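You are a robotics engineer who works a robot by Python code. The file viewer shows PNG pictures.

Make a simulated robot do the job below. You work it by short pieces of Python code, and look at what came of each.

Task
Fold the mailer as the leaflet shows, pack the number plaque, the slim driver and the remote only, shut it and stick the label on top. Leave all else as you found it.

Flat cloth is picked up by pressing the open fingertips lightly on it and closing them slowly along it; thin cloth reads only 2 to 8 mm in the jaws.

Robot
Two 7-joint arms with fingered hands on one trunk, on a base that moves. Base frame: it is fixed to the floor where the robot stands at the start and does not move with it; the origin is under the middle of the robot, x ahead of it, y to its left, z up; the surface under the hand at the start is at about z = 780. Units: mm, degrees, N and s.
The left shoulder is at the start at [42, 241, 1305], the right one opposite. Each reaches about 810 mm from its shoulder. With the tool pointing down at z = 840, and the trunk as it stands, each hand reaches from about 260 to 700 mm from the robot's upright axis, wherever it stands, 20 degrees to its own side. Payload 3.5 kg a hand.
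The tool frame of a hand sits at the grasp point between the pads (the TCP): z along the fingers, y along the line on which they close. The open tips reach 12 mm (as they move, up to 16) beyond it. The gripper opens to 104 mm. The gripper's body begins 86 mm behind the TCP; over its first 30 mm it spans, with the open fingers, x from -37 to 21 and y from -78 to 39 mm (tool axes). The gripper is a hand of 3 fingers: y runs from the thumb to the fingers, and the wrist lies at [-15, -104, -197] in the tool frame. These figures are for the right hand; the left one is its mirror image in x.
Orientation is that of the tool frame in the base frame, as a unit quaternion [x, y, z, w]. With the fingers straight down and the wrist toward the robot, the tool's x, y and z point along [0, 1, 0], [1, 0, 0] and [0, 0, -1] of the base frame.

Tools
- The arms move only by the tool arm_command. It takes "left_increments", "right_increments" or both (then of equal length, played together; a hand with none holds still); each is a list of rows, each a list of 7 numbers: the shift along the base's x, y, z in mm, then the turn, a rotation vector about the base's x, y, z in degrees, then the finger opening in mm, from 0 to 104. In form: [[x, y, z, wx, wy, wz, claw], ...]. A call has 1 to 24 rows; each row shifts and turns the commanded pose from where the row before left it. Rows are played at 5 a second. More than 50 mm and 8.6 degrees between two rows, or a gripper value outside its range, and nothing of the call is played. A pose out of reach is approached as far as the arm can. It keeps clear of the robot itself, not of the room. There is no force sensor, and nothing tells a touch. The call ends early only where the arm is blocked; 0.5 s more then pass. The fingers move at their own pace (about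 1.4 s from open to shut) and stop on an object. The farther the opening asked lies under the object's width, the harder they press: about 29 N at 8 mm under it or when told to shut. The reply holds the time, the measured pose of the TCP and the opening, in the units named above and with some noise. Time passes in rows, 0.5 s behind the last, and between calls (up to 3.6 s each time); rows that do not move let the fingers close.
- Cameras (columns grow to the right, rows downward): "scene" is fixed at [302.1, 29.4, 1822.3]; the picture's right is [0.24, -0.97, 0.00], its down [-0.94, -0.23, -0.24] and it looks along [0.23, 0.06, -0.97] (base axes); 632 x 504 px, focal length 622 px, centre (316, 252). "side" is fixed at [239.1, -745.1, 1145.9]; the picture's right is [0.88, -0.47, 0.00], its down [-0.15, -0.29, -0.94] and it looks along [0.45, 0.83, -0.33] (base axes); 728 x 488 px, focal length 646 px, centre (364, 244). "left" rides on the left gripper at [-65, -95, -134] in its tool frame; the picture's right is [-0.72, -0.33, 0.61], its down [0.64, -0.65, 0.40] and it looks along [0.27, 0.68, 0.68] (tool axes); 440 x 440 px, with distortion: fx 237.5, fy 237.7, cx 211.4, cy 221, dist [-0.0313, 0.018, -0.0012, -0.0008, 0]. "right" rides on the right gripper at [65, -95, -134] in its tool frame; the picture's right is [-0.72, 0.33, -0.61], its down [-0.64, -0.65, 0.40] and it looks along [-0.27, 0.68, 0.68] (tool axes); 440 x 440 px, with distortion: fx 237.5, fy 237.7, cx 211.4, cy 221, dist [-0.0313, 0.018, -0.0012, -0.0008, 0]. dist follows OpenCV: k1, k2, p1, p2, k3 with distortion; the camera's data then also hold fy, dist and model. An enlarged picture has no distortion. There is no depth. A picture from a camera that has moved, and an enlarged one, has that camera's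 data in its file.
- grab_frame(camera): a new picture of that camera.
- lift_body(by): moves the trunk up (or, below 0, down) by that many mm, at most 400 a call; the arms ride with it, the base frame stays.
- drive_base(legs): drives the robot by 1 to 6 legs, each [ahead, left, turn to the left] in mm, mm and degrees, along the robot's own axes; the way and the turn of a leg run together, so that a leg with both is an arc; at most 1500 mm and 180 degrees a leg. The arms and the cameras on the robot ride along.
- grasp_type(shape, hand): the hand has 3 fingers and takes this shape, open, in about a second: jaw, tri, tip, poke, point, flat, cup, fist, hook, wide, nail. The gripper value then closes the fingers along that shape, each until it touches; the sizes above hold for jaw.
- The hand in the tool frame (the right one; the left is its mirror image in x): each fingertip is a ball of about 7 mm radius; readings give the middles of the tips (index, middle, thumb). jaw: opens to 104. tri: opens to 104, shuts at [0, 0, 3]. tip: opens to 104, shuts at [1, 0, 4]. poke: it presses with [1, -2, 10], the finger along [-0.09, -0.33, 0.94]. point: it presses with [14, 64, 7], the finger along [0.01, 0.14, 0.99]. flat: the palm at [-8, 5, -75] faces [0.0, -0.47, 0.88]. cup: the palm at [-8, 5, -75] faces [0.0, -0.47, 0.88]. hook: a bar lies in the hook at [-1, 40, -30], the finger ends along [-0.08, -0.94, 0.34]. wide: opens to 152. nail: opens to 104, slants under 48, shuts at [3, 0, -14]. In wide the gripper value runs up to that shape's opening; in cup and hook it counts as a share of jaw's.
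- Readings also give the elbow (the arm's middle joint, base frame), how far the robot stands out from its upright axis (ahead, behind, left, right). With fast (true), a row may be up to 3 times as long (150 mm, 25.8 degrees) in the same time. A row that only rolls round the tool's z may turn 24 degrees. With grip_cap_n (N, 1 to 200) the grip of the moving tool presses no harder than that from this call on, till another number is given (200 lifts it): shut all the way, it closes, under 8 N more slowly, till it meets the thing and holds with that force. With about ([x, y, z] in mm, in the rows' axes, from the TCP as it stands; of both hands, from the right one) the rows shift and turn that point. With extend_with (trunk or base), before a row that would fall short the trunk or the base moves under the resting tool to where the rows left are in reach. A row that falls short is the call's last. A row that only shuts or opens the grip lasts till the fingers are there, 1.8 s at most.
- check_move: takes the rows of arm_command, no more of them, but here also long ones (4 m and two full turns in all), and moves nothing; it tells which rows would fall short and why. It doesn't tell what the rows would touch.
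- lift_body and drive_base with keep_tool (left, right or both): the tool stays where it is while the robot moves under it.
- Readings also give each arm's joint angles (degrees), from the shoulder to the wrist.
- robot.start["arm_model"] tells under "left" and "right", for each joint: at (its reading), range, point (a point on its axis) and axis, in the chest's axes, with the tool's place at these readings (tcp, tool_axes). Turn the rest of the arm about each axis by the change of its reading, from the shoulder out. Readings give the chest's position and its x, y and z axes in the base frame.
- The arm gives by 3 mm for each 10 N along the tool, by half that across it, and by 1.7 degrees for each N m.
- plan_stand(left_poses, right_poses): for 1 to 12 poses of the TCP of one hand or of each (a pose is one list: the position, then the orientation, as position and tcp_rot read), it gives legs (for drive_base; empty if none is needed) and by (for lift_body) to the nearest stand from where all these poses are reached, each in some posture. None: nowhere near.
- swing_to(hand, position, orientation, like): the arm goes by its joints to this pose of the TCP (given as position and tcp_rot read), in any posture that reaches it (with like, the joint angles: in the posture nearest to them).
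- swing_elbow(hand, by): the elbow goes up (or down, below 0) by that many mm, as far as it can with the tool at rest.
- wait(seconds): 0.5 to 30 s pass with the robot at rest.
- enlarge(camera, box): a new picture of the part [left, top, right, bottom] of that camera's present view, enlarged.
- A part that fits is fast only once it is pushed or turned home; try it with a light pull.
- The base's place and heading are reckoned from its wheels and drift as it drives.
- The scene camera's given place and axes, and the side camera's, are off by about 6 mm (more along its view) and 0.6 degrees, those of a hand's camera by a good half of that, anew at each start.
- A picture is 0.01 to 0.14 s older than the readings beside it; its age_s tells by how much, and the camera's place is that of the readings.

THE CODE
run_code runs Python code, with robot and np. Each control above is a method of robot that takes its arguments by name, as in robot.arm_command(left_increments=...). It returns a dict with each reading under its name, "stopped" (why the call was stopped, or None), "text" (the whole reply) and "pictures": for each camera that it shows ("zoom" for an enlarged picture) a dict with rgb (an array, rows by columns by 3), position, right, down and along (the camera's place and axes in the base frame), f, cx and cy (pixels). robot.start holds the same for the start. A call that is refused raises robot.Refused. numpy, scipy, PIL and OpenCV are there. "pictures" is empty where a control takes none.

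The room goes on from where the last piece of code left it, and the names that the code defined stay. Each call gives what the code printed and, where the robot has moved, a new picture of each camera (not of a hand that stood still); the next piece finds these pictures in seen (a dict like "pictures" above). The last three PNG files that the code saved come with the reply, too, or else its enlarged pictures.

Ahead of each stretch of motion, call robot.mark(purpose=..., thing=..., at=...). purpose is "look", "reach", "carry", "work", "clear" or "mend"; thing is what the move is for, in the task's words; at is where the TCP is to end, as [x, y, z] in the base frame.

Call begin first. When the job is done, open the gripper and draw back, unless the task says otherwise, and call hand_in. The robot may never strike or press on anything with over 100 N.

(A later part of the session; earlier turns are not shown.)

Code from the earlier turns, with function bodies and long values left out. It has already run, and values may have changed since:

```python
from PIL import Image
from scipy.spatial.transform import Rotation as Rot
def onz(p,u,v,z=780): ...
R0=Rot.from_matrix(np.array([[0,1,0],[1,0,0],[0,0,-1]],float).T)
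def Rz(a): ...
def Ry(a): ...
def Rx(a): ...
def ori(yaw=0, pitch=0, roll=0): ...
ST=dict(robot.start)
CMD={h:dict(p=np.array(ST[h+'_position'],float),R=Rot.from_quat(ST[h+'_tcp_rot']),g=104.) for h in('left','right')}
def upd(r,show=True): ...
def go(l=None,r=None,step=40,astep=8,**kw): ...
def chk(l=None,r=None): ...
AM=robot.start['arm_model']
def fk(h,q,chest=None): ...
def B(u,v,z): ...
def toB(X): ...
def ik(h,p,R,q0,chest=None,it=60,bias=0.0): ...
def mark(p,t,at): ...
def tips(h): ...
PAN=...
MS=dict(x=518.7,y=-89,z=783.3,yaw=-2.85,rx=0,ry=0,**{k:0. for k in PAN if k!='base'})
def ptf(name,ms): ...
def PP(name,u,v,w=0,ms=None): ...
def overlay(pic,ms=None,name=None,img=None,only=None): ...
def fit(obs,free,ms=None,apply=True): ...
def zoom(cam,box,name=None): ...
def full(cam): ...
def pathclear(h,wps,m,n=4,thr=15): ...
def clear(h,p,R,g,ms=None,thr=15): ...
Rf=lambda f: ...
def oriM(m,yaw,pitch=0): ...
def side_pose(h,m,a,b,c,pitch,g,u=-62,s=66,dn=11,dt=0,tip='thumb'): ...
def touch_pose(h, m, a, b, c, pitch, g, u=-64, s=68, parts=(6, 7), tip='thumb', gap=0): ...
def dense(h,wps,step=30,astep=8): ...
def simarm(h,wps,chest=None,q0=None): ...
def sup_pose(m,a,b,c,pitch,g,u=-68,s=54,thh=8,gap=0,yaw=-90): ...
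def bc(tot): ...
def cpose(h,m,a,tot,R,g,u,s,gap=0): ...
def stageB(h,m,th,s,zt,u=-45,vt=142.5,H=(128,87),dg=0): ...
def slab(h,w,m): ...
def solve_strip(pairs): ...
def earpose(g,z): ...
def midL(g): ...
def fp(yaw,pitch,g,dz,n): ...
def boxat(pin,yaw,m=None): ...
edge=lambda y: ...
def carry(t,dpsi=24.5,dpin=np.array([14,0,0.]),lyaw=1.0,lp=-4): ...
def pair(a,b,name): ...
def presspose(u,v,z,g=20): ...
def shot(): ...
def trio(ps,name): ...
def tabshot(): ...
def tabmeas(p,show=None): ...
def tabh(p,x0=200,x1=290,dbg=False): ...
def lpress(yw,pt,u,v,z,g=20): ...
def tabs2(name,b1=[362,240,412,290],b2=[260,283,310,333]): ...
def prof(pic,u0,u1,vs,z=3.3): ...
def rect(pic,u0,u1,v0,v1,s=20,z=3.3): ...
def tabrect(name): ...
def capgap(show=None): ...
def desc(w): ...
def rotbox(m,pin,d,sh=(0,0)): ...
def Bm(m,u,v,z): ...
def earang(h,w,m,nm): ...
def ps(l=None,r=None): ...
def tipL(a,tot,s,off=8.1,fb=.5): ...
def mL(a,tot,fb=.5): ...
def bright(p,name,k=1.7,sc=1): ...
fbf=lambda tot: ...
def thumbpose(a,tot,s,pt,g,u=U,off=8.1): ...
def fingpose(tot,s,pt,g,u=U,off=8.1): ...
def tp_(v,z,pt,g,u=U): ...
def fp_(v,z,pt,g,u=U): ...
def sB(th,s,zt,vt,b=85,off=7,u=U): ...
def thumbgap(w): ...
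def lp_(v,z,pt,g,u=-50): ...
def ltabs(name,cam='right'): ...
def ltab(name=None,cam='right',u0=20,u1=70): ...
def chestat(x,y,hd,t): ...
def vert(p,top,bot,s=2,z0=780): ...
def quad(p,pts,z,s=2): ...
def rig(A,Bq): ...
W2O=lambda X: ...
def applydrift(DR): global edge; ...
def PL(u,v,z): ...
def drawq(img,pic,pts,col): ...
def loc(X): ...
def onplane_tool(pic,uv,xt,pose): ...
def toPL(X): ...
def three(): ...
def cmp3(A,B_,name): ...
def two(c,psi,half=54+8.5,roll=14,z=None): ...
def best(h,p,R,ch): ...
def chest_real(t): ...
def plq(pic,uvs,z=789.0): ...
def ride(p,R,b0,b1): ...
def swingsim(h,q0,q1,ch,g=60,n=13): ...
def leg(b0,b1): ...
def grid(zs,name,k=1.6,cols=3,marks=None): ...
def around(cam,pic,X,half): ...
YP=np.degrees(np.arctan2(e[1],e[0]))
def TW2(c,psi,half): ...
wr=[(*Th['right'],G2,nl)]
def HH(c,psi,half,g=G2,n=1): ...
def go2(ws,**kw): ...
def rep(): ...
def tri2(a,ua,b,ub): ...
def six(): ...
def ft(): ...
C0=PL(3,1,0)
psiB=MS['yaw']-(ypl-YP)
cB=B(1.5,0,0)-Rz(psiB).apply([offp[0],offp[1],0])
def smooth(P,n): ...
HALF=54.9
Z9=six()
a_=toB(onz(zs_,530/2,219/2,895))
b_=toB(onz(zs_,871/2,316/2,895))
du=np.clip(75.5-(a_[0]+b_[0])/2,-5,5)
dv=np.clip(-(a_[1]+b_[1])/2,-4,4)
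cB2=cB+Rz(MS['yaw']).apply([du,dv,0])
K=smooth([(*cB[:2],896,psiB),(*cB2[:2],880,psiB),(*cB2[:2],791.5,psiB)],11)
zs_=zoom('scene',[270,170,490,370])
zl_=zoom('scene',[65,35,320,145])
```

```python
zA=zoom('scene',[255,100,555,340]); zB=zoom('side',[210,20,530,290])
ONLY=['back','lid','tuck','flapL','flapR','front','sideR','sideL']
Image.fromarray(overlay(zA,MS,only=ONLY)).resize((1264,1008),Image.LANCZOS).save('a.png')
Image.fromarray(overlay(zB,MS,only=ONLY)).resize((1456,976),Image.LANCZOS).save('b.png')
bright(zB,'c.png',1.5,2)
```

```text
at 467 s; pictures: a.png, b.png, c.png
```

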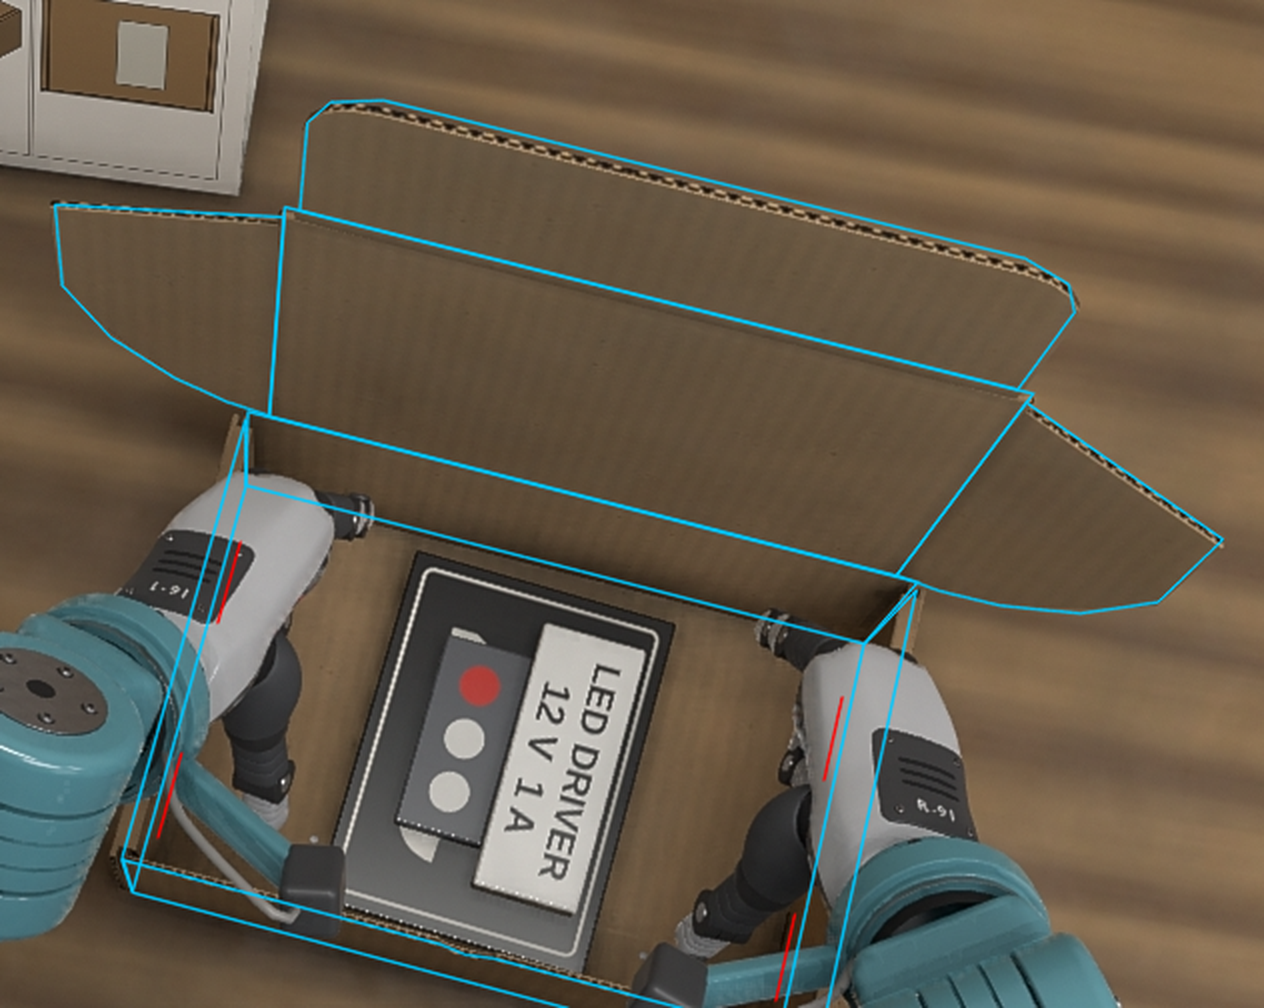

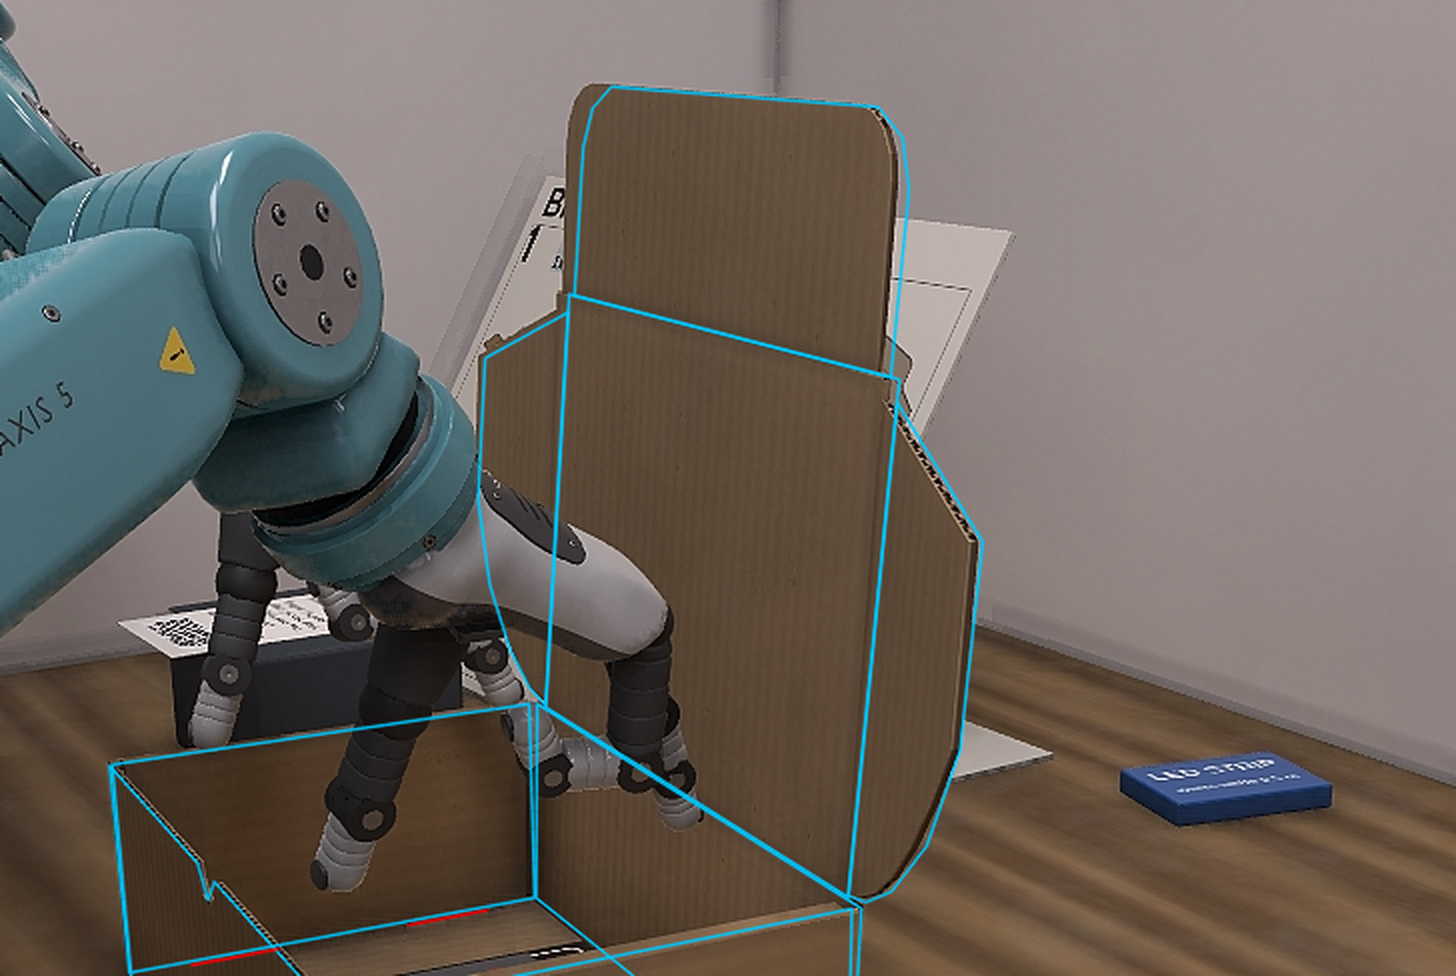

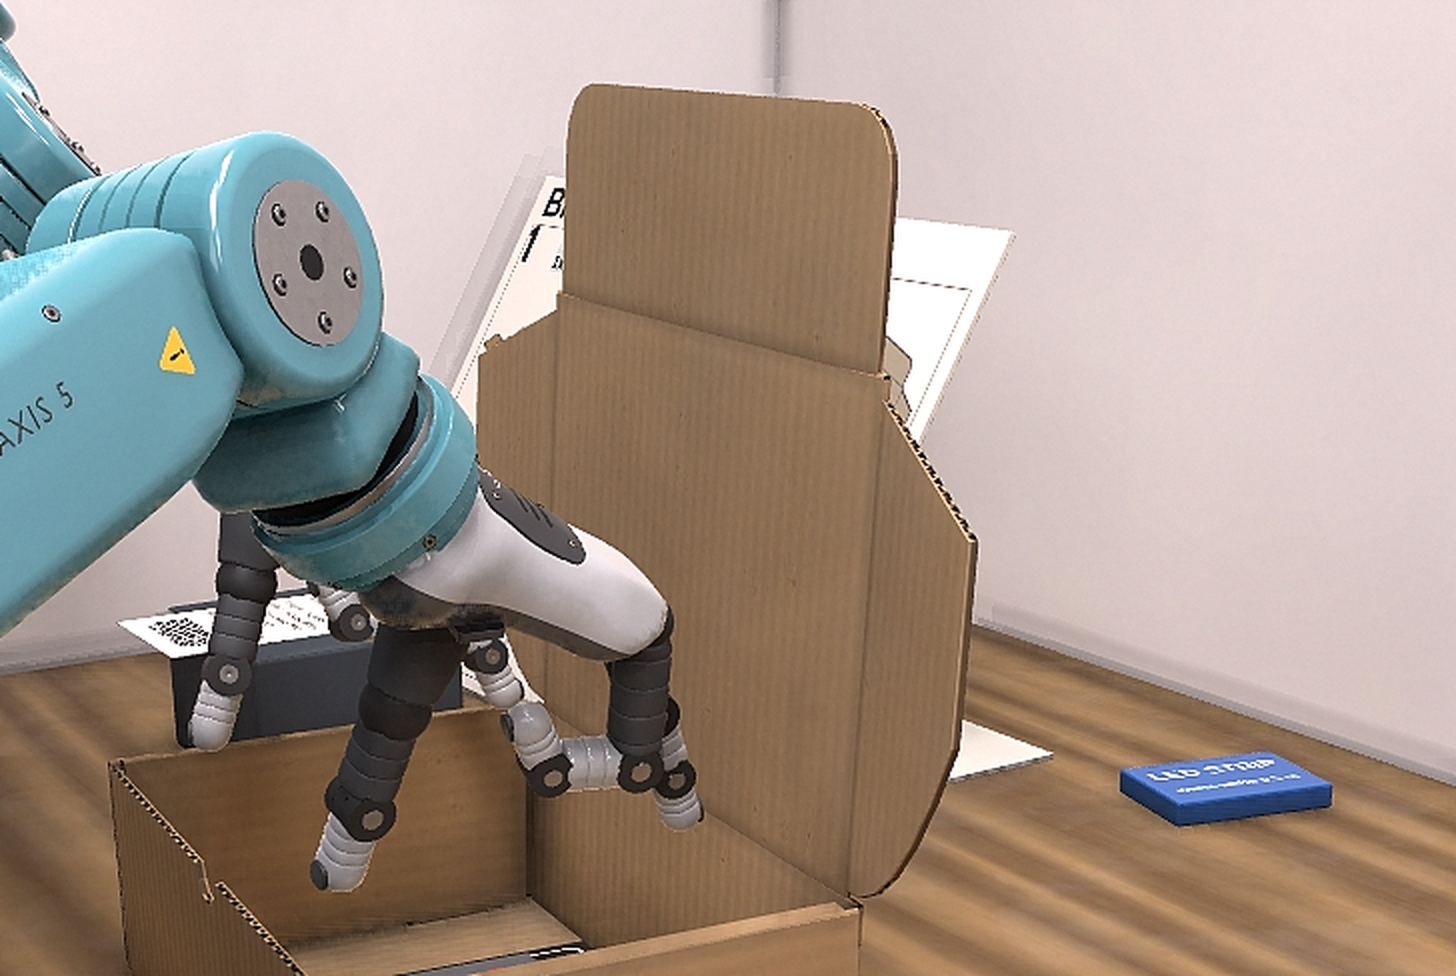

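```python
obs=[(zB,(557/2,292/2),('lid',344,122.5)),(zB,(884/2,376/2),('lid',344,-122.5)),(zB,(972/2,540/2),('flapR',309,-200.7)),(zB,(479/2,352/2),('flapL',309,200.7)),
     (zB,(568/2,135/2),('tuck',403,117)),(zB,(893/2,180/2),('tuck',400,-117.5)),(zB,(848/2,896/2),('lid',175.5,-122.5)),
     (zA,(284/2,214/2),('lid',344,122.5)),(zA,(1032/2,398/2),('lid',344,-122.5)),(zA,(1221/2,545/2),('flapR',309,-200.7)),(zA,(52/2,205/2),('flapL',309,200.7)),(zA,(270/2,414/2),('lid',175.5,122.5)),(zA,(897/2,573/2),('lid',175.5,-122.5))]
fit(obs,['back','lid','tuck','flapL','flapR'])
def thL(m): return m['back']+m['lid']-90
def tuckpose(phi,m,l=62,v=78,gam=45,lag=0,off=0,h='left'):
    mm=dict(m); mm['tuck']=phi; s=1 if h=='left' else -1
    P=PP('tuck',344+l,s*v,-1.5-off,mm); tt=thL(mm)+phi-lag
    R=Rz(m['yaw'])*Ry(-tt)*Rx(-s*gam)*R0
    return P-R.apply([0,0,3.5]),R
print(thL(MS))
for gam in (30,45,60,75):
    print('gam',gam)
    for phi,lag in ((0,0),(45,0),(90,0),(90,15),(120,30),(150,55)):
        p,R=tuckpose(phi,MS,gam=gam,lag=lag); print('   ',phi,lag,np.round(p),best('left',p,R,None))
```

```text
{'back': 87.6, 'lid': -1.1, 'tuck': 1.0, 'flapL': 0.4, 'flapR': 12.0} res mm [1.38 1.65 0.89 2.46 1.4  2.72 0.36 1.1  1.7  0.54 1.02 0.42 0.45]
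-3.532950829308021
gam 30
    0 0 [ 633.   54. 1104.] (11, 30, array([ 22,  29,  -6, 133,  36, -98,  59]), array([ 416,  318, 1073]))
    45 0 [ 585.   55. 1089.] None
    90 0 [ 562.   56. 1044.] (35, 70, array([   2,   47,  -61,  108, -119,  -74,  137]), array([ 335,  407, 1090]))
    90 15 [ 562.   56. 1045.] (23, 90, array([ 29,  55, -96, 121, -92, -85, 128]), array([ 413,  412, 1138]))
    120 30 [ 568.   56. 1013.] (30, 70, array([   3,   44,  -62,   99, -121,  -77,  142]), array([ 335,  392, 1078]))
    150 55 [589.  55. 988.] (23, 70, array([   7,   38,  -61,   85, -127,  -81,  149]), array([ 342,  364, 1062]))
gam 45
    0 0 [ 633.   55. 1103.] (11, 90, array([ 60,  77, -71, 133,  41, -40, 106]), array([ 433,  464, 1270]))
    45 0 [ 586.   56. 1088.] (4, 110, array([  66,   73, -117,  140,  -60,  -64,  149]), array([ 440,  455, 1251]))
    90 0 [ 563.   57. 1044.] (40, 50, array([-19,  31, -20, 104,  18,  52,   5]), array([ 237,  378, 1060]))
    90 15 [ 563.   57. 1045.] (28, 30, array([-28,  16,  -4, 116,  -7,  33,  35]), array([ 169,  334, 1052]))
    120 30 [ 569.   57. 1013.] (49, 50, array([-16,  29, -22,  95,  17,  58,   6]), array([ 247,  365, 1051]))
    150 55 [589.  56. 988.] (47, 50, array([ -7,  27, -25,  81,  14,  68,   7]), array([ 279,  343, 1039]))
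gam 60
    0 0 [ 633.   56. 1102.] (14, 90, array([ 26,  78, -45, 130,  31, -22, 115]), array([ 403,  476, 1245]))
    45 0 [ 586.   57. 1088.] (15, 10, array([-19,   0,  18, 129, -94,  43, 151]), array([ 182,  249, 1025]))
    90 0 [ 564.   57. 1044.] (46, 90, array([  5,  53, -54,  98,  39,  68,   1]), array([ 358,  425, 1116]))
    90 15 [ 564.   57. 1045.] (37, 30, array([-22,  14,   4, 107, -29,  47,  67]), array([ 192,  316, 1037]))
    120 30 [ 569.   57. 1013.] (50, 50, array([-12,  27, -15,  89,  -2,  64,  33]), array([ 264,  355, 1045]))
    150 55 [590.  57. 988.] (41, 50, array([ -3,  26, -19,  74,  -2,  74,  29]), array([ 301,  335, 1038]))
gam 75
    0 0 [ 633.   56. 1102.] (19, 70, array([ -6,  58,  -9, 125,  61, -17,  75]), array([ 343,  456, 1148]))
    45 0 [ 587.   57. 1087.] (27, 30, array([-18,  16,  10, 117, -58,  37, 132]), array([ 218,  325, 1036]))
    90 0 [ 564.   58. 1044.] (46, 70, array([ -1,  42, -30,  88,   8,  69,  37]), array([ 330,  397, 1080]))
    90 15 [ 565.   58. 1045.] (48, 50, array([-13,  30,  -8,  96, -11,  57,  64]), array([ 264,  368, 1052]))
    120 30 [ 570.   57. 1013.] (41, 70, array([  3,  39, -33,  79,   7,  74,  36]), array([ 340,  379, 1070]))
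    150 55 [591.  57. 988.] (31, 70, array([ 12,  35, -39,  63,   7,  84,  34]), array([ 370,  349, 1063]))
at 467 s; pictures: none, as the robot has not moved
```

```python
def track(h,poses,q0=None,ch=None):
    q=np.array(ST[h+'_joint angles'] if q0 is None else q0,float); rng=np.array(AM[h]['range']); out=[]
    p,R=(CMD[h]['p'],CMD[h]['R']) if q0 is None else fk(h,q,ch)[:2]
    for p2,R2 in poses:
        rv=(R2*R.inv()).as_rotvec(); n=max(1,int(np.linalg.norm(p2-p)/25),int(np.degrees(np.linalg.norm(rv))/5)); em=0; jm=0
        for t in np.linspace(1/n,1,n):
            qn,e=ik(h,p+(p2-p)*t,Rot.from_rotvec(rv*t)*R,q,ch,it=20); jm=max(jm,np.abs(qn-q).max()); q=qn; em=max(em,e)
        p,R=p2,R2; out.append((np.round(q).astype(int).tolist(),round(em,1),round(jm),round(np.minimum(q-rng[:,0],rng[:,1]-q).min())))
    return out
for gam in (15,30,45,70):
    print('gam',gam)
    seq=((0,-10),(22,-3),(45,5),(68,12),(90,20),(120,42),(150,65))
    poses=[tuckpose(phi,MS,gam=gam,lag=lag,h='right') for phi,lag in seq]
    pre=(np.array([520,-130,1080.]),ori(0,10,gam))
    for s_,o in zip(((None,),)+seq,track('right',[pre]+poses)): print('   ',s_,o)
    x=chk(r=[(*pre,30)]+[(*p,30) for p in poses])
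```

```text
gam 15
    (None,) ([29, 14, -43, 134, 14, -95, 46], np.float64(0.0), 4, 10)
    (0, -10) ([46, 2, -41, 106, 20, -90, 41], np.float64(0.0), 8, 25)
    (22, -3) ([35, 9, -46, 121, 7, -79, 43], np.float64(0.0), 5, 23)
    (45, 5) ([23, 15, -50, 127, -11, -60, 46], np.float64(0.3), 10, 17)
    (68, 12) ([7, 17, -48, 123, -38, -33, 56], np.float64(0.2), 10, 21)
    (90, 20) ([-16, -9, -22, 111, -68, 15, 61], np.float64(0.1), 31, 14)
    (120, 42) ([-16, -20, -9, 96, -57, 39, 42], np.float64(0.1), 25, 3)
    (150, 65) ([-7, -21, -3, 78, -47, 53, 29], np.float64(0.8), 18, 2)
every row is in reach
right fingertips at the last pose, as now bent (base frame): [[595.0, -101.0, 1045.0], [540.0, -123.0, 991.0], [577.0, -102.0, 930.0]]
gam 30
    (None,) ([24, 20, -35, 134, 26, -81, 50], np.float64(0.0), 4, 10)
    (0, -10) ([42, 8, -37, 107, 33, -78, 43], np.float64(0.0), 7, 31)
    (22, -3) ([30, 13, -38, 119, 22, -65, 42], np.float64(0.0), 5, 25)
    (45, 5) ([17, 18, -40, 124, 11, -44, 38], np.float64(0.3), 11, 20)
    (68, 12) ([5, 19, -38, 120, -1, -16, 34], np.float64(0.1), 10, 24)
    (90, 20) ([-1, 15, -35, 107, -7, 11, 29], np.float64(0.0), 14, 37)
    (120, 42) ([0, 11, -34, 93, -9, 30, 26], np.float64(0.0), 19, 34)
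    (150, 65) ([6, 5, -33, 74, -9, 47, 22], np.float64(0.2), 18, 28)
every row is in reach
right fingertips at the last pose, as now bent (base frame): [[595.0, -101.0, 1046.0], [547.0, -134.0, 990.0], [577.0, -103.0, 930.0]]
gam 45
    (None,) ([17, 24, -30, 131, 37, -65, 52], np.float64(0.0), 4, 13)
    (0, -10) ([38, 13, -34, 104, 47, -64, 43], np.float64(0.0), 7, 36)
    (22, -3) ([27, 17, -34, 114, 41, -50, 36], np.float64(0.0), 5, 30)
    (45, 5) ([18, 22, -36, 117, 39, -29, 25], np.float64(0.3), 11, 27)
    (68, 12) ([17, 30, -47, 111, 42, 0, 14], np.float64(0.2), 11, 33)
    (90, 20) ([22, 32, -60, 99, 35, 27, 14], np.float64(0.0), 14, 45)
    (120, 42) ([24, 27, -65, 84, 29, 44, 16], np.float64(0.1), 17, 50)
    (150, 65) ([29, 19, -67, 65, 24, 59, 18], np.float64(0.0), 20, 42)
every row is in reach
right fingertips at the last pose, as now bent (base frame): [[595.0, -102.0, 1045.0], [557.0, -143.0, 988.0], [577.0, -103.0, 930.0]]
gam 70
    (None,) ([10, 29, -27, 122, 61, -39, 46], np.float64(0.0), 5, 22)
    (0, -10) ([34, 18, -35, 95, 78, -43, 29], np.float64(0.1), 8, 41)
    (22, -3) ([25, 18, -32, 99, 88, -36, 4], np.float64(0.1), 9, 41)
    (45, 5) ([16, 13, -25, 97, 104, -39, -29], np.float64(0.1), 17, 36)
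    (68, 12) ([11, 5, -17, 89, 116, -53, -60], np.float64(0.3), 11, 28)
    (90, 20) ([13, 0, -12, 76, 123, -67, -83], np.float64(0.0), 12, 23)
    (120, 42) ([19, -2, -10, 58, 126, -79, -99], np.float64(0.2), 18, 21)
    (150, 65) ([36, -6, -9, 21, 128, -96, -120], np.float64(0.2), 38, 17)
every row is in reach
right fingertips at the last pose, as now bent (base frame): [[595.0, -102.0, 1046.0], [577.0, -152.0, 985.0], [578.0, -103.0, 930.0]]
at 471 s; pictures: scene, side
```

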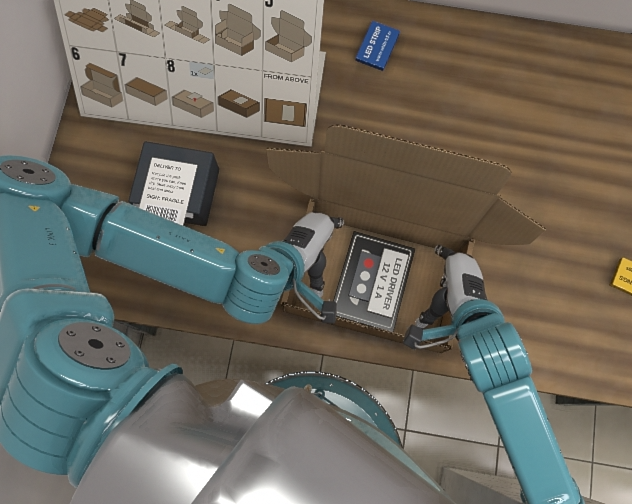

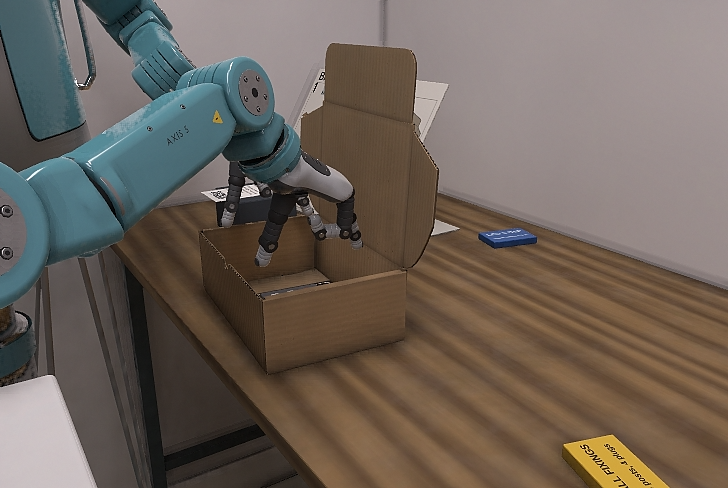

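```python
GAM=35; VT=62
def tpinch(phi,lag,m=None,l=63,back=0):
    m=m or MS; p,R=tuckpose(phi,m,l=l,v=VT,gam=GAM,lag=lag,h='right'); return p-R.apply([0,0,back]),R
def tpush(phi,pitch,g,m=None,l=58,gap=0):
    mm=dict(m or MS); mm['tuck']=phi
    R=Rz(mm['yaw'])*Ry(-pitch)*Rx(GAM)*R0
    P=PP('tuck',344+l,-VT-8,-3-7-gap,mm)
    return P-R.apply([-11,7+g/2,3.5]),R
def sflap(h,phi,m=None,d=60,s=85,g=50,toe=10,rho=35,pit=5,gap=0,th=None):
    mm=dict(m or MS); sg=1 if h=='left' else -1; nm='flapL' if h=='left' else 'flapR'; mm[nm]=phi
    if th is not None: mm['lid']=th+90-mm['back']
    P=PP(nm,175+s,sg*(122.5+d),-3-7-gap,mm)
    R=Rz(mm['yaw']-sg*toe)*Rx(-sg*rho)*Ry(-pit)*R0
    return P-R.apply([-6*sg,7+g/2,3.5]),R
def mwith(**k):
    m=dict(MS); m.update(k); return m
for phi,lag in ((0,-5),(45,-2),(90,3)):
    p,R=tpinch(phi,lag); print(phi,clear('right',p,R,3,mwith(tuck=phi),thr=15))
for phi,pit,g in ((100,82,30),(115,74,50),(135,66,50),(152,60,50)):
    p,R=tpush(phi,pit,g); print(phi,np.round(p),clear('right',p,R,g,mwith(tuck=phi),thr=20))
pL,RL=sflap('left',0,gap=10,d=100); print(pL,clear('left',pL,RL,50,MS,thr=25),best('left',pL,RL,None))
wl=[((505,110,935),ori(-4,2,-22),50),((520,200,950),RL,50),(pL,RL,50)]
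pathclear('left',wl,MS,thr=20); print(track('left',[w[:2] for w in wl]))
wr=[((505,-110,1000),ori(-2,5,22),30),((535,-115,1110),tpinch(0,-5)[1],30),(tpinch(0,-5,back=45)[0],tpinch(0,-5)[1],30),(*tpinch(0,-5),30)]
print('right'); pathclear('right',wr,MS,thr=15); print(track('right',[w[:2] for w in wr]))
```

```text
0 tuck/i3-_1 tuck/t3+_1 tuck/m3-_0 tuck/t2+2 tuck/i2-8 tuck/m2-9
45 tuck/i3-_1 tuck/t3+_1 tuck/m3-_1 tuck/t2+2 tuck/i2-9 tuck/m2-9
90 tuck/m3-_1 tuck/t3+_1 tuck/i3-_1 tuck/t2+0 tuck/m2-10 tuck/i2-10
100 [ 553.  -87. 1022.] tuck/m3-_1 tuck/i3-1 tuck/m2-11 tuck/i2-13
115 [549. -86. 999.] tuck/m3-_1 tuck/i3-5 tuck/m2-13 tuck/i2-19
135 [552. -87. 982.] tuck/m3-_1 tuck/i3-8 tuck/m2-14
152 [561. -87. 972.] tuck/m3-_1 tuck/i3-9 tuck/m2-12
[614.62 208.41 950.96] flapL/i3-20 (29, 110, array([-35,  80,  -2, 115,  32,  -6,  79]), array([ 347,  501, 1256]))
Traceback (most recent call last):
  File "code330", line 24, in <module>
    pathclear('left',wl,MS,thr=20); print(track('left',[w[:2] for w in wl]))
    ~~~~~~~~~^^^^^^^^^^^^^^^^^^^^^
  File "code62", line 10, in pathclear
    s=clear(h,p+(p2-p)*t,Rot.from_rotvec((R2*R.inv()).as_rotvec()*t)*R,w[2],m,thr)
                 ~~^~
TypeError: unsupported operand type(s) for -: 'tuple' and 'tuple'
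at 471 s; pictures: none, as the robot has not moved
```

```python
A_=lambda *x: np.array(x,float)
wl=[(A_(505,115,935),ori(-4,2,-22),50),(A_(530,205,950),RL,50),(pL,RL,50)]
pathclear('left',wl,MS,thr=20); print(track('left',[w[:2] for w in wl]))
R_a=tpinch(0,-5)[1]
wr=[(A_(505,-110,1000),ori(-2,5,22),30),(A_(545,-112,1125),R_a,30),(A_(592,-110,1145),R_a,30),(tpinch(0,-5,back=42)[0],R_a,30),(tpinch(0,-5,back=20)[0],R_a,30)]
print('right',tpinch(0,-5,back=42)[0]); pathclear('right',wr,MS,thr=15); print(track('right',[w[:2] for w in wr]))
x=chk(l=wl,r=wr)
```

```text
[ 65. 232. 171.] flapL/i3+13
[([30, 74, -84, 142, -12, -60, 117], np.float64(0.1), 10, 2), ([29, 95, -87, 128, -61, -22, 170], np.float64(5.3), 28, 2), ([37, 89, -81, 115, -50, -8, 167], np.float64(3.0), 5, 5)]
right [ 627.73 -113.39 1138.95]
   [ 71. -86. 365.] tuck/m3+15
   [ 80. -86. 363.] tuck/m3+10
   [ 89. -87. 362.] tuck/m3-8
   [ 98. -87. 360.] tuck/m3-10
   [107. -85. 354.] tuck/m3-14
   [107. -82. 350.] tuck/m3-13 tuck/t3+15
   [107. -79. 345.] tuck/m3-13 tuck/t3+13 tuck/i3-14
   [107. -75. 341.] tuck/t3+13 tuck/i3-13 tuck/m3-13
[([18, 18, -45, 128, 13, -79, 48], np.float64(0.0), 5, 16), ([35, 11, -31, 125, 38, -91, 50], np.float64(0.0), 6, 19), ([43, 8, -30, 114, 40, -90, 48], np.float64(0.0), 6, 25), ([46, 6, -30, 105, 40, -85, 44], np.float64(0.1), 9, 29), ([44, 5, -32, 104, 38, -83, 44], np.float64(0.0), 2, 28)]
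every row is in reach
left fingertips at the last pose, as now bent (base frame): [[672.0, 198.0, 955.0], [614.0, 243.0, 986.0], [557.0, 217.0, 948.0]]
right fingertips at the last pose, as now bent (base frame): [[686.0, -99.0, 1121.0], [622.0, -135.0, 1154.0], [569.0, -98.0, 1118.0]]
at 473 s; pictures: scene, side
```

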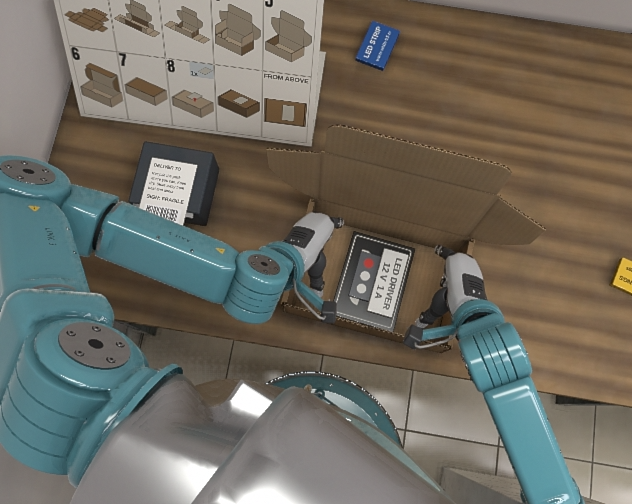

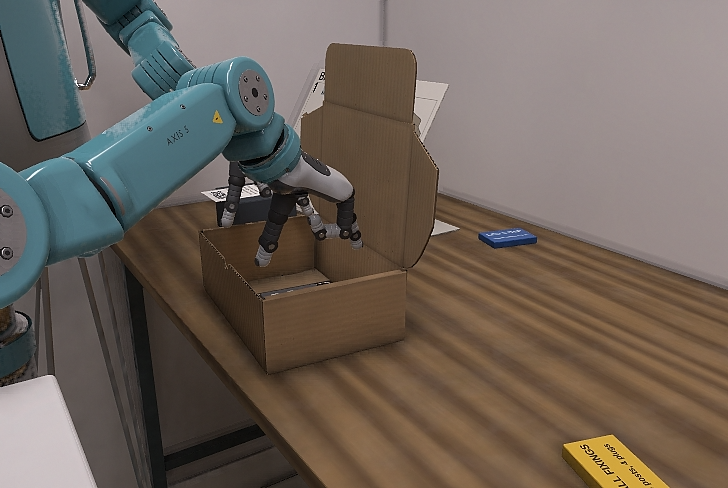

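```python
mark('reach','tuck flap of the lid',tpinch(0,-5)[0])
for h in('right','left'):
    r=robot.grasp_type(shape='jaw',hand=h); upd(r,show=False); CMD[h]['g']=104
wl=[(A_(522,100,912),ori(-3,1,-18),50),(A_(528,150,918),ori(-4,2,-20),50)]
wr=[(A_(505,-110,1000),ori(-2,5,22),30),(A_(545,-112,1125),R_a,30),(A_(592,-111,1150),R_a,30),(tpinch(0,-5,back=46)[0],R_a,30),(tpinch(0,-5,back=12)[0],R_a,30,2)]
go(l=wl,r=wr,grip_cap_n=200)
RC=full('right'); Image.fromarray(overlay(RC,MS,only=['lid','tuck','flapR','flapL'])).resize((880,880),Image.LANCZOS).save('a.png')
zB=zoom('side',[290,0,530,161]); bright(zB,'b.png',1.5,1)
```

```text
left t 478.5 [527.7 150.  920.1] err [-0.3  0.   2.1] rot [-0.06 -0.07  0.2 ] g 50.3 q [ 29  78 -82 136 -11 -52 118]
right t 478.5 [ 627.7  -95.4 1115.6] err [-1.05  0.8   1.22] rot [ 0.01 -0.07 -0.03] g 29.7 q [ 48  11 -41 104  42 -76  51]
at 479 s; pictures: scene, right, left, side, a.png, b.png
```

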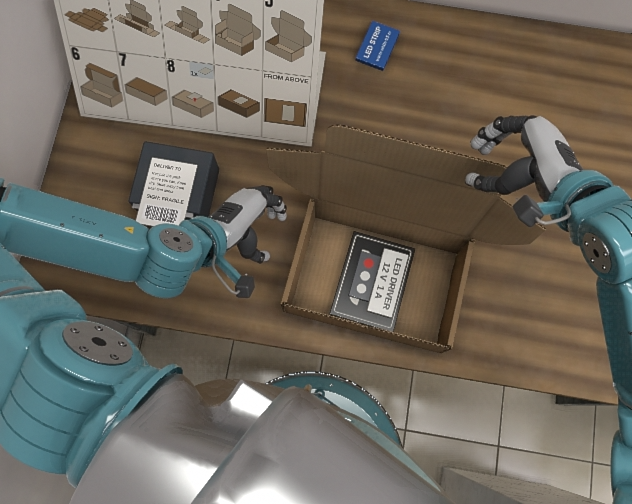

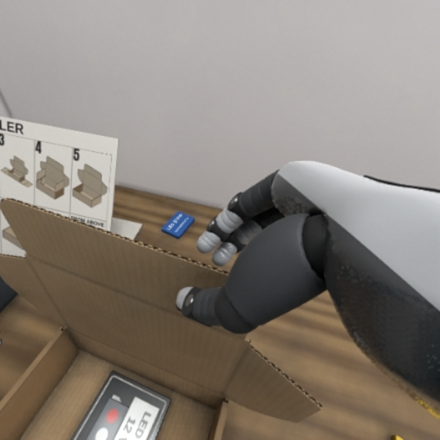

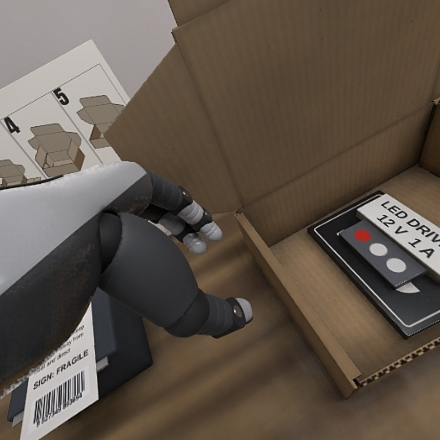

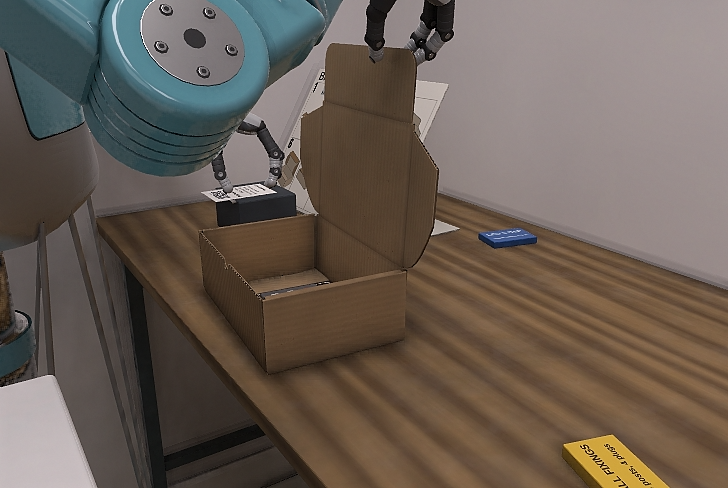

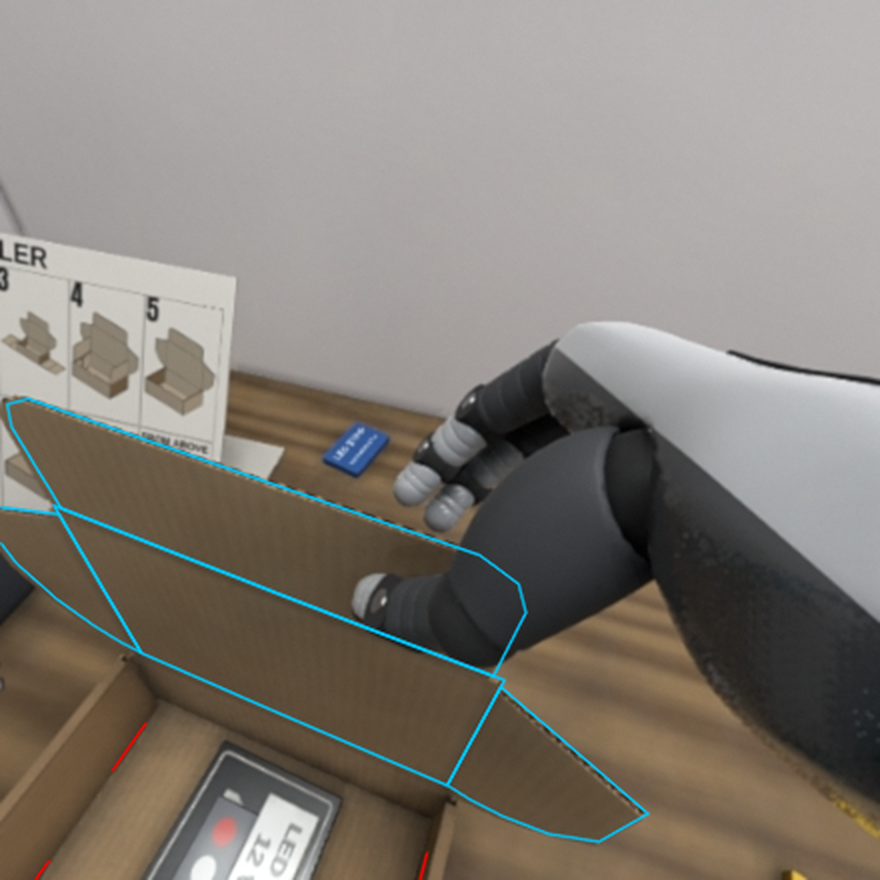

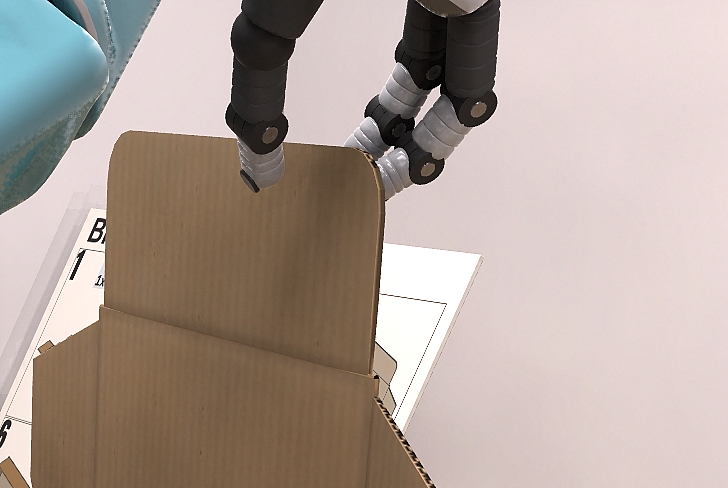

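```python
LT=61
go(r=[(*tpinch(1,-4,l=LT),30,2),(None,None,0,3)])
print(ST['right_fingertips'])
mark('work','tuck flap of the lid',tpush(150,60,50)[0])
go(r=[(*tpinch(ph,lg,l=LT),0) for ph,lg in ((5,-7),(11,-8),(18,-8),(25,-8),(32,-7),(40,-6))])
def sidefit(name='a.png'):
    z=zoom('side',[220,20,520,290]); Image.fromarray(overlay(dict(z,rgb=np.clip(z['rgb']*1.4,0,255)),MS,only=['lid','tuck','flapR','flapL','back','front'])).resize((1456,976),Image.LANCZOS).save(name); return z
MS['tuck']=40; zB=sidefit()
```

```text
left t 481.4 [527.6 150.4 920.1] err [-0.4  0.4  2.1] rot [-0.06 -0.07  0.2 ] g 50.3 q [ 29  79 -82 136 -11 -52 118]
right t 481.4 [ 627.4  -88.9 1102.4] err [-0.57  0.4  -0.24] rot [-0.16 -0.2  -0.16] g 0.0 q [ 48  13 -45 104  42 -73  54]
[[5.6, 5.1, 3.1], [-13.5, 4.9, 4.4], [-0.1, -6.4, 1.2]]
left t 483.0 [527.2 149.6 919.9] err [-0.8 -0.4  1.9] rot [ 0.02 -0.21 -0.1 ] g 50.3 q [ 29  79 -82 136 -11 -52 118]
right t 483.0 [ 584.5  -91.  1096.7] err [-2.38 -2.63  5.74] rot [ 0.12 -0.52 -0.09] g 0.0 q [ 20  22 -46 121   5 -31  48]
at 483 s; pictures: scene, right, side, a.png
```

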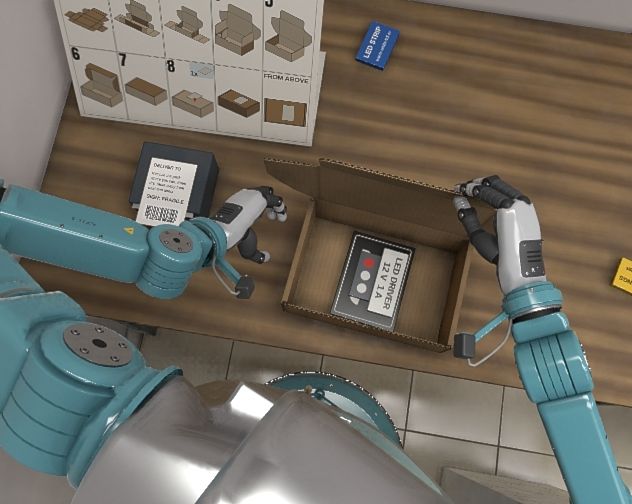

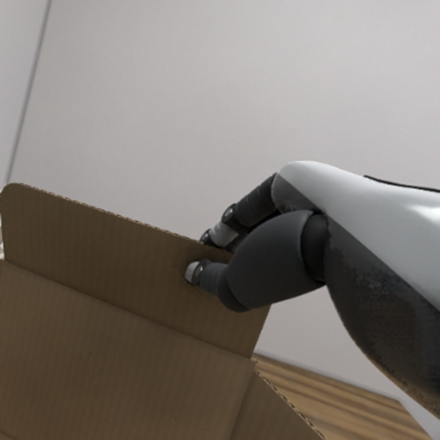

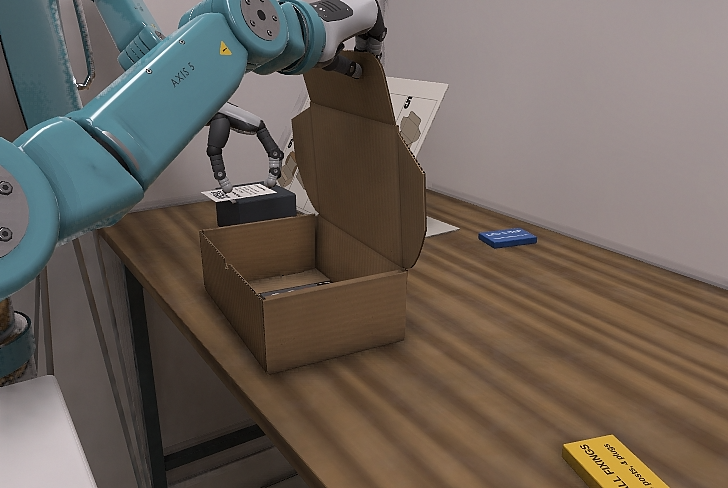

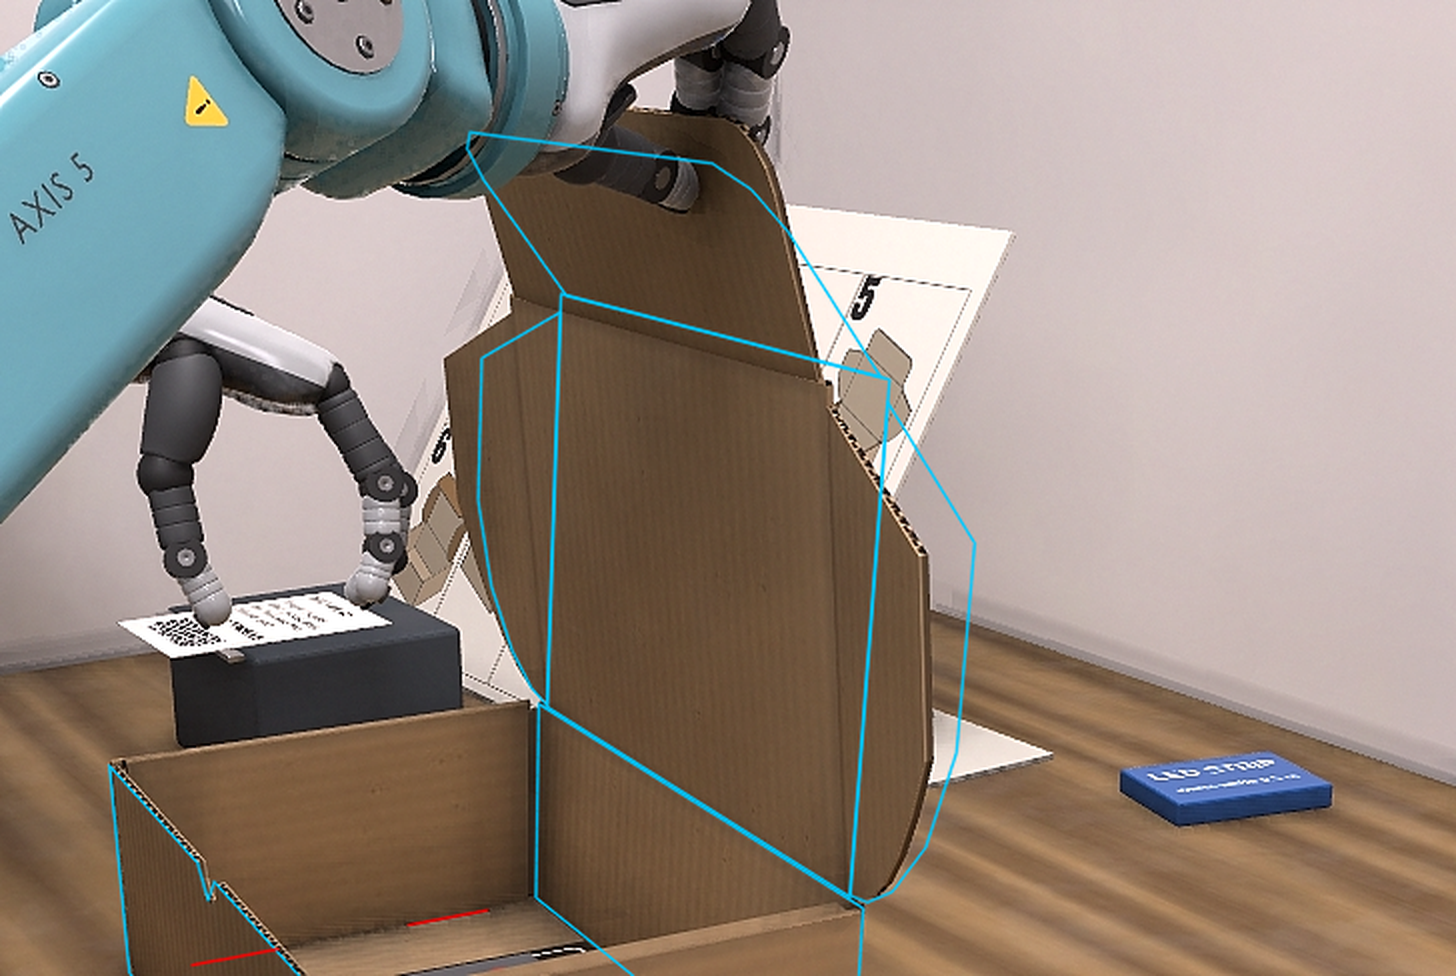

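```python
obs=[(zB,(511/2,297/2),('lid',344,122.5)),(zB,(827/2,383/2),('lid',344,-122.5)),(zB,(921/2,553/2),('flapR',309,-200.7)),(zB,(445/2,358/2),('flapL',309,200.7)),(zB,(772/2,190/2),('tuck',400,-117.5))]
MS['tuck']=12; fit(obs,['lid','tuck','flapL','flapR']); print(thL(MS))
print(ST['right_fingertips'])
def inP(name,X,m=None):
    R,t=ptf(name,m or MS); return np.round(R.inv().apply(np.array(X)-t),1)
print([inP('tuck',t)-[344,0,0] for t in tips('right')])
z1=zoom('right',[160,190,290,320]); bright(z1,'a.png',1.8,2)
z2=zoom('side',[320,10,420,100]); bright(z2,'b.png',1.8,1)
z3=zoom('scene',[440,165,530,240]); bright(z3,'c.png',1.6,1)
```

```text
{'lid': 6.3, 'tuck': 12.1, 'flapL': -0.3, 'flapR': 12.0} res mm [0.75 0.31 1.   0.9  3.64]
3.855281997526859
[[6.2, 7.6, 4.7], [-7.2, 4.0, 4.1], [2.5, -5.1, 1.2]]
[array([ 63.7, -58.9,  -6. ]), array([ 55.6, -70.2,  -6. ]), array([ 58.5, -63.9,   5.7])]
at 483 s; pictures: a.png, b.png, c.png
```

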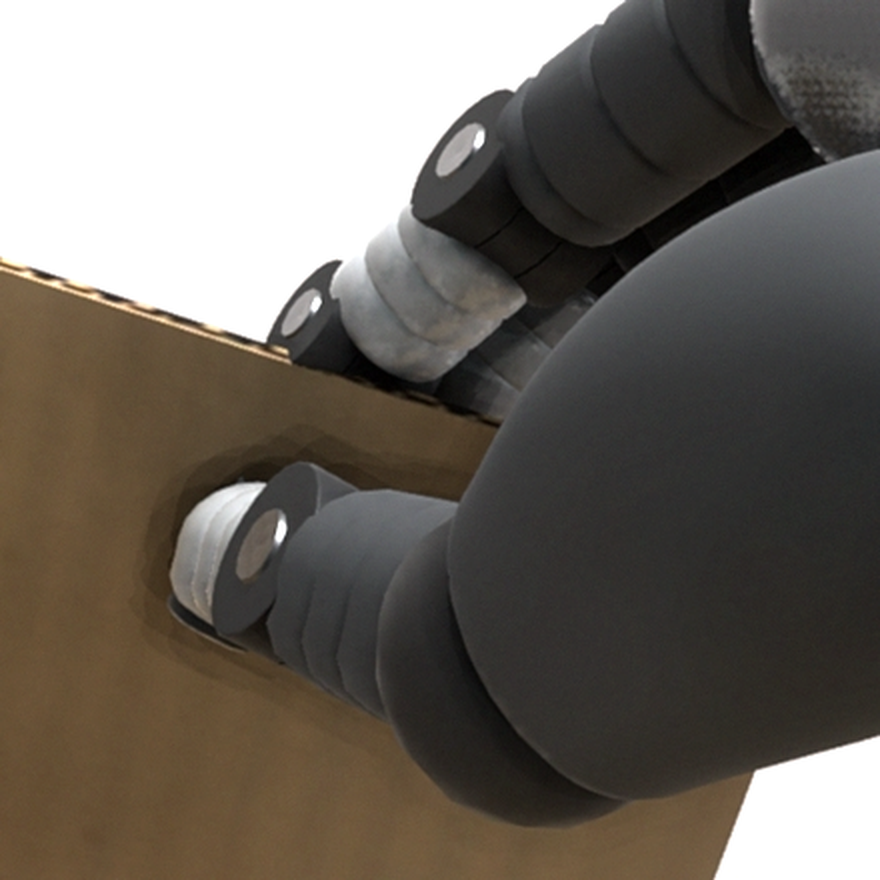

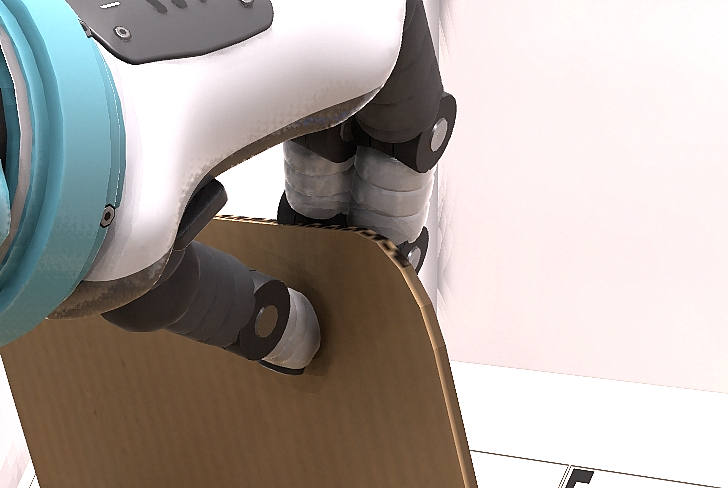

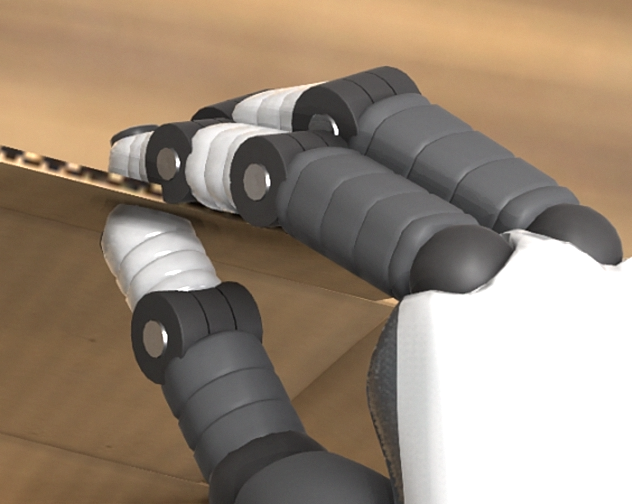

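```python
M_T=mwith(lid=-1.1,tuck=1)
go(r=[(*tpinch(ph,lg,m=M_T,l=LT),0) for ph,lg in ((43,-10),(48,-12),(54,-12),(60,-11))])
print(ST['right_fingertips'])
MS.update(lid=3,tuck=45); zB=sidefit()
```

```text
left t 484.2 [527.7 149.7 919.8] err [-0.3 -0.3  1.8] rot [ 0.01 -0.03 -0.05] g 50.3 q [ 29  79 -82 136 -11 -52 118]
right t 484.2 [ 569.6  -88.6 1079.6] err [-1.65 -0.59  4.64] rot [ 0.22 -0.35  0.21] g 0.0 q [  5  16 -38 109 -11   9  39]
[[6.2, 7.6, 4.7], [-11.9, 5.1, 4.1], [0.8, -3.2, 1.1]]
at 484 s; pictures: scene, right, side, a.png
```

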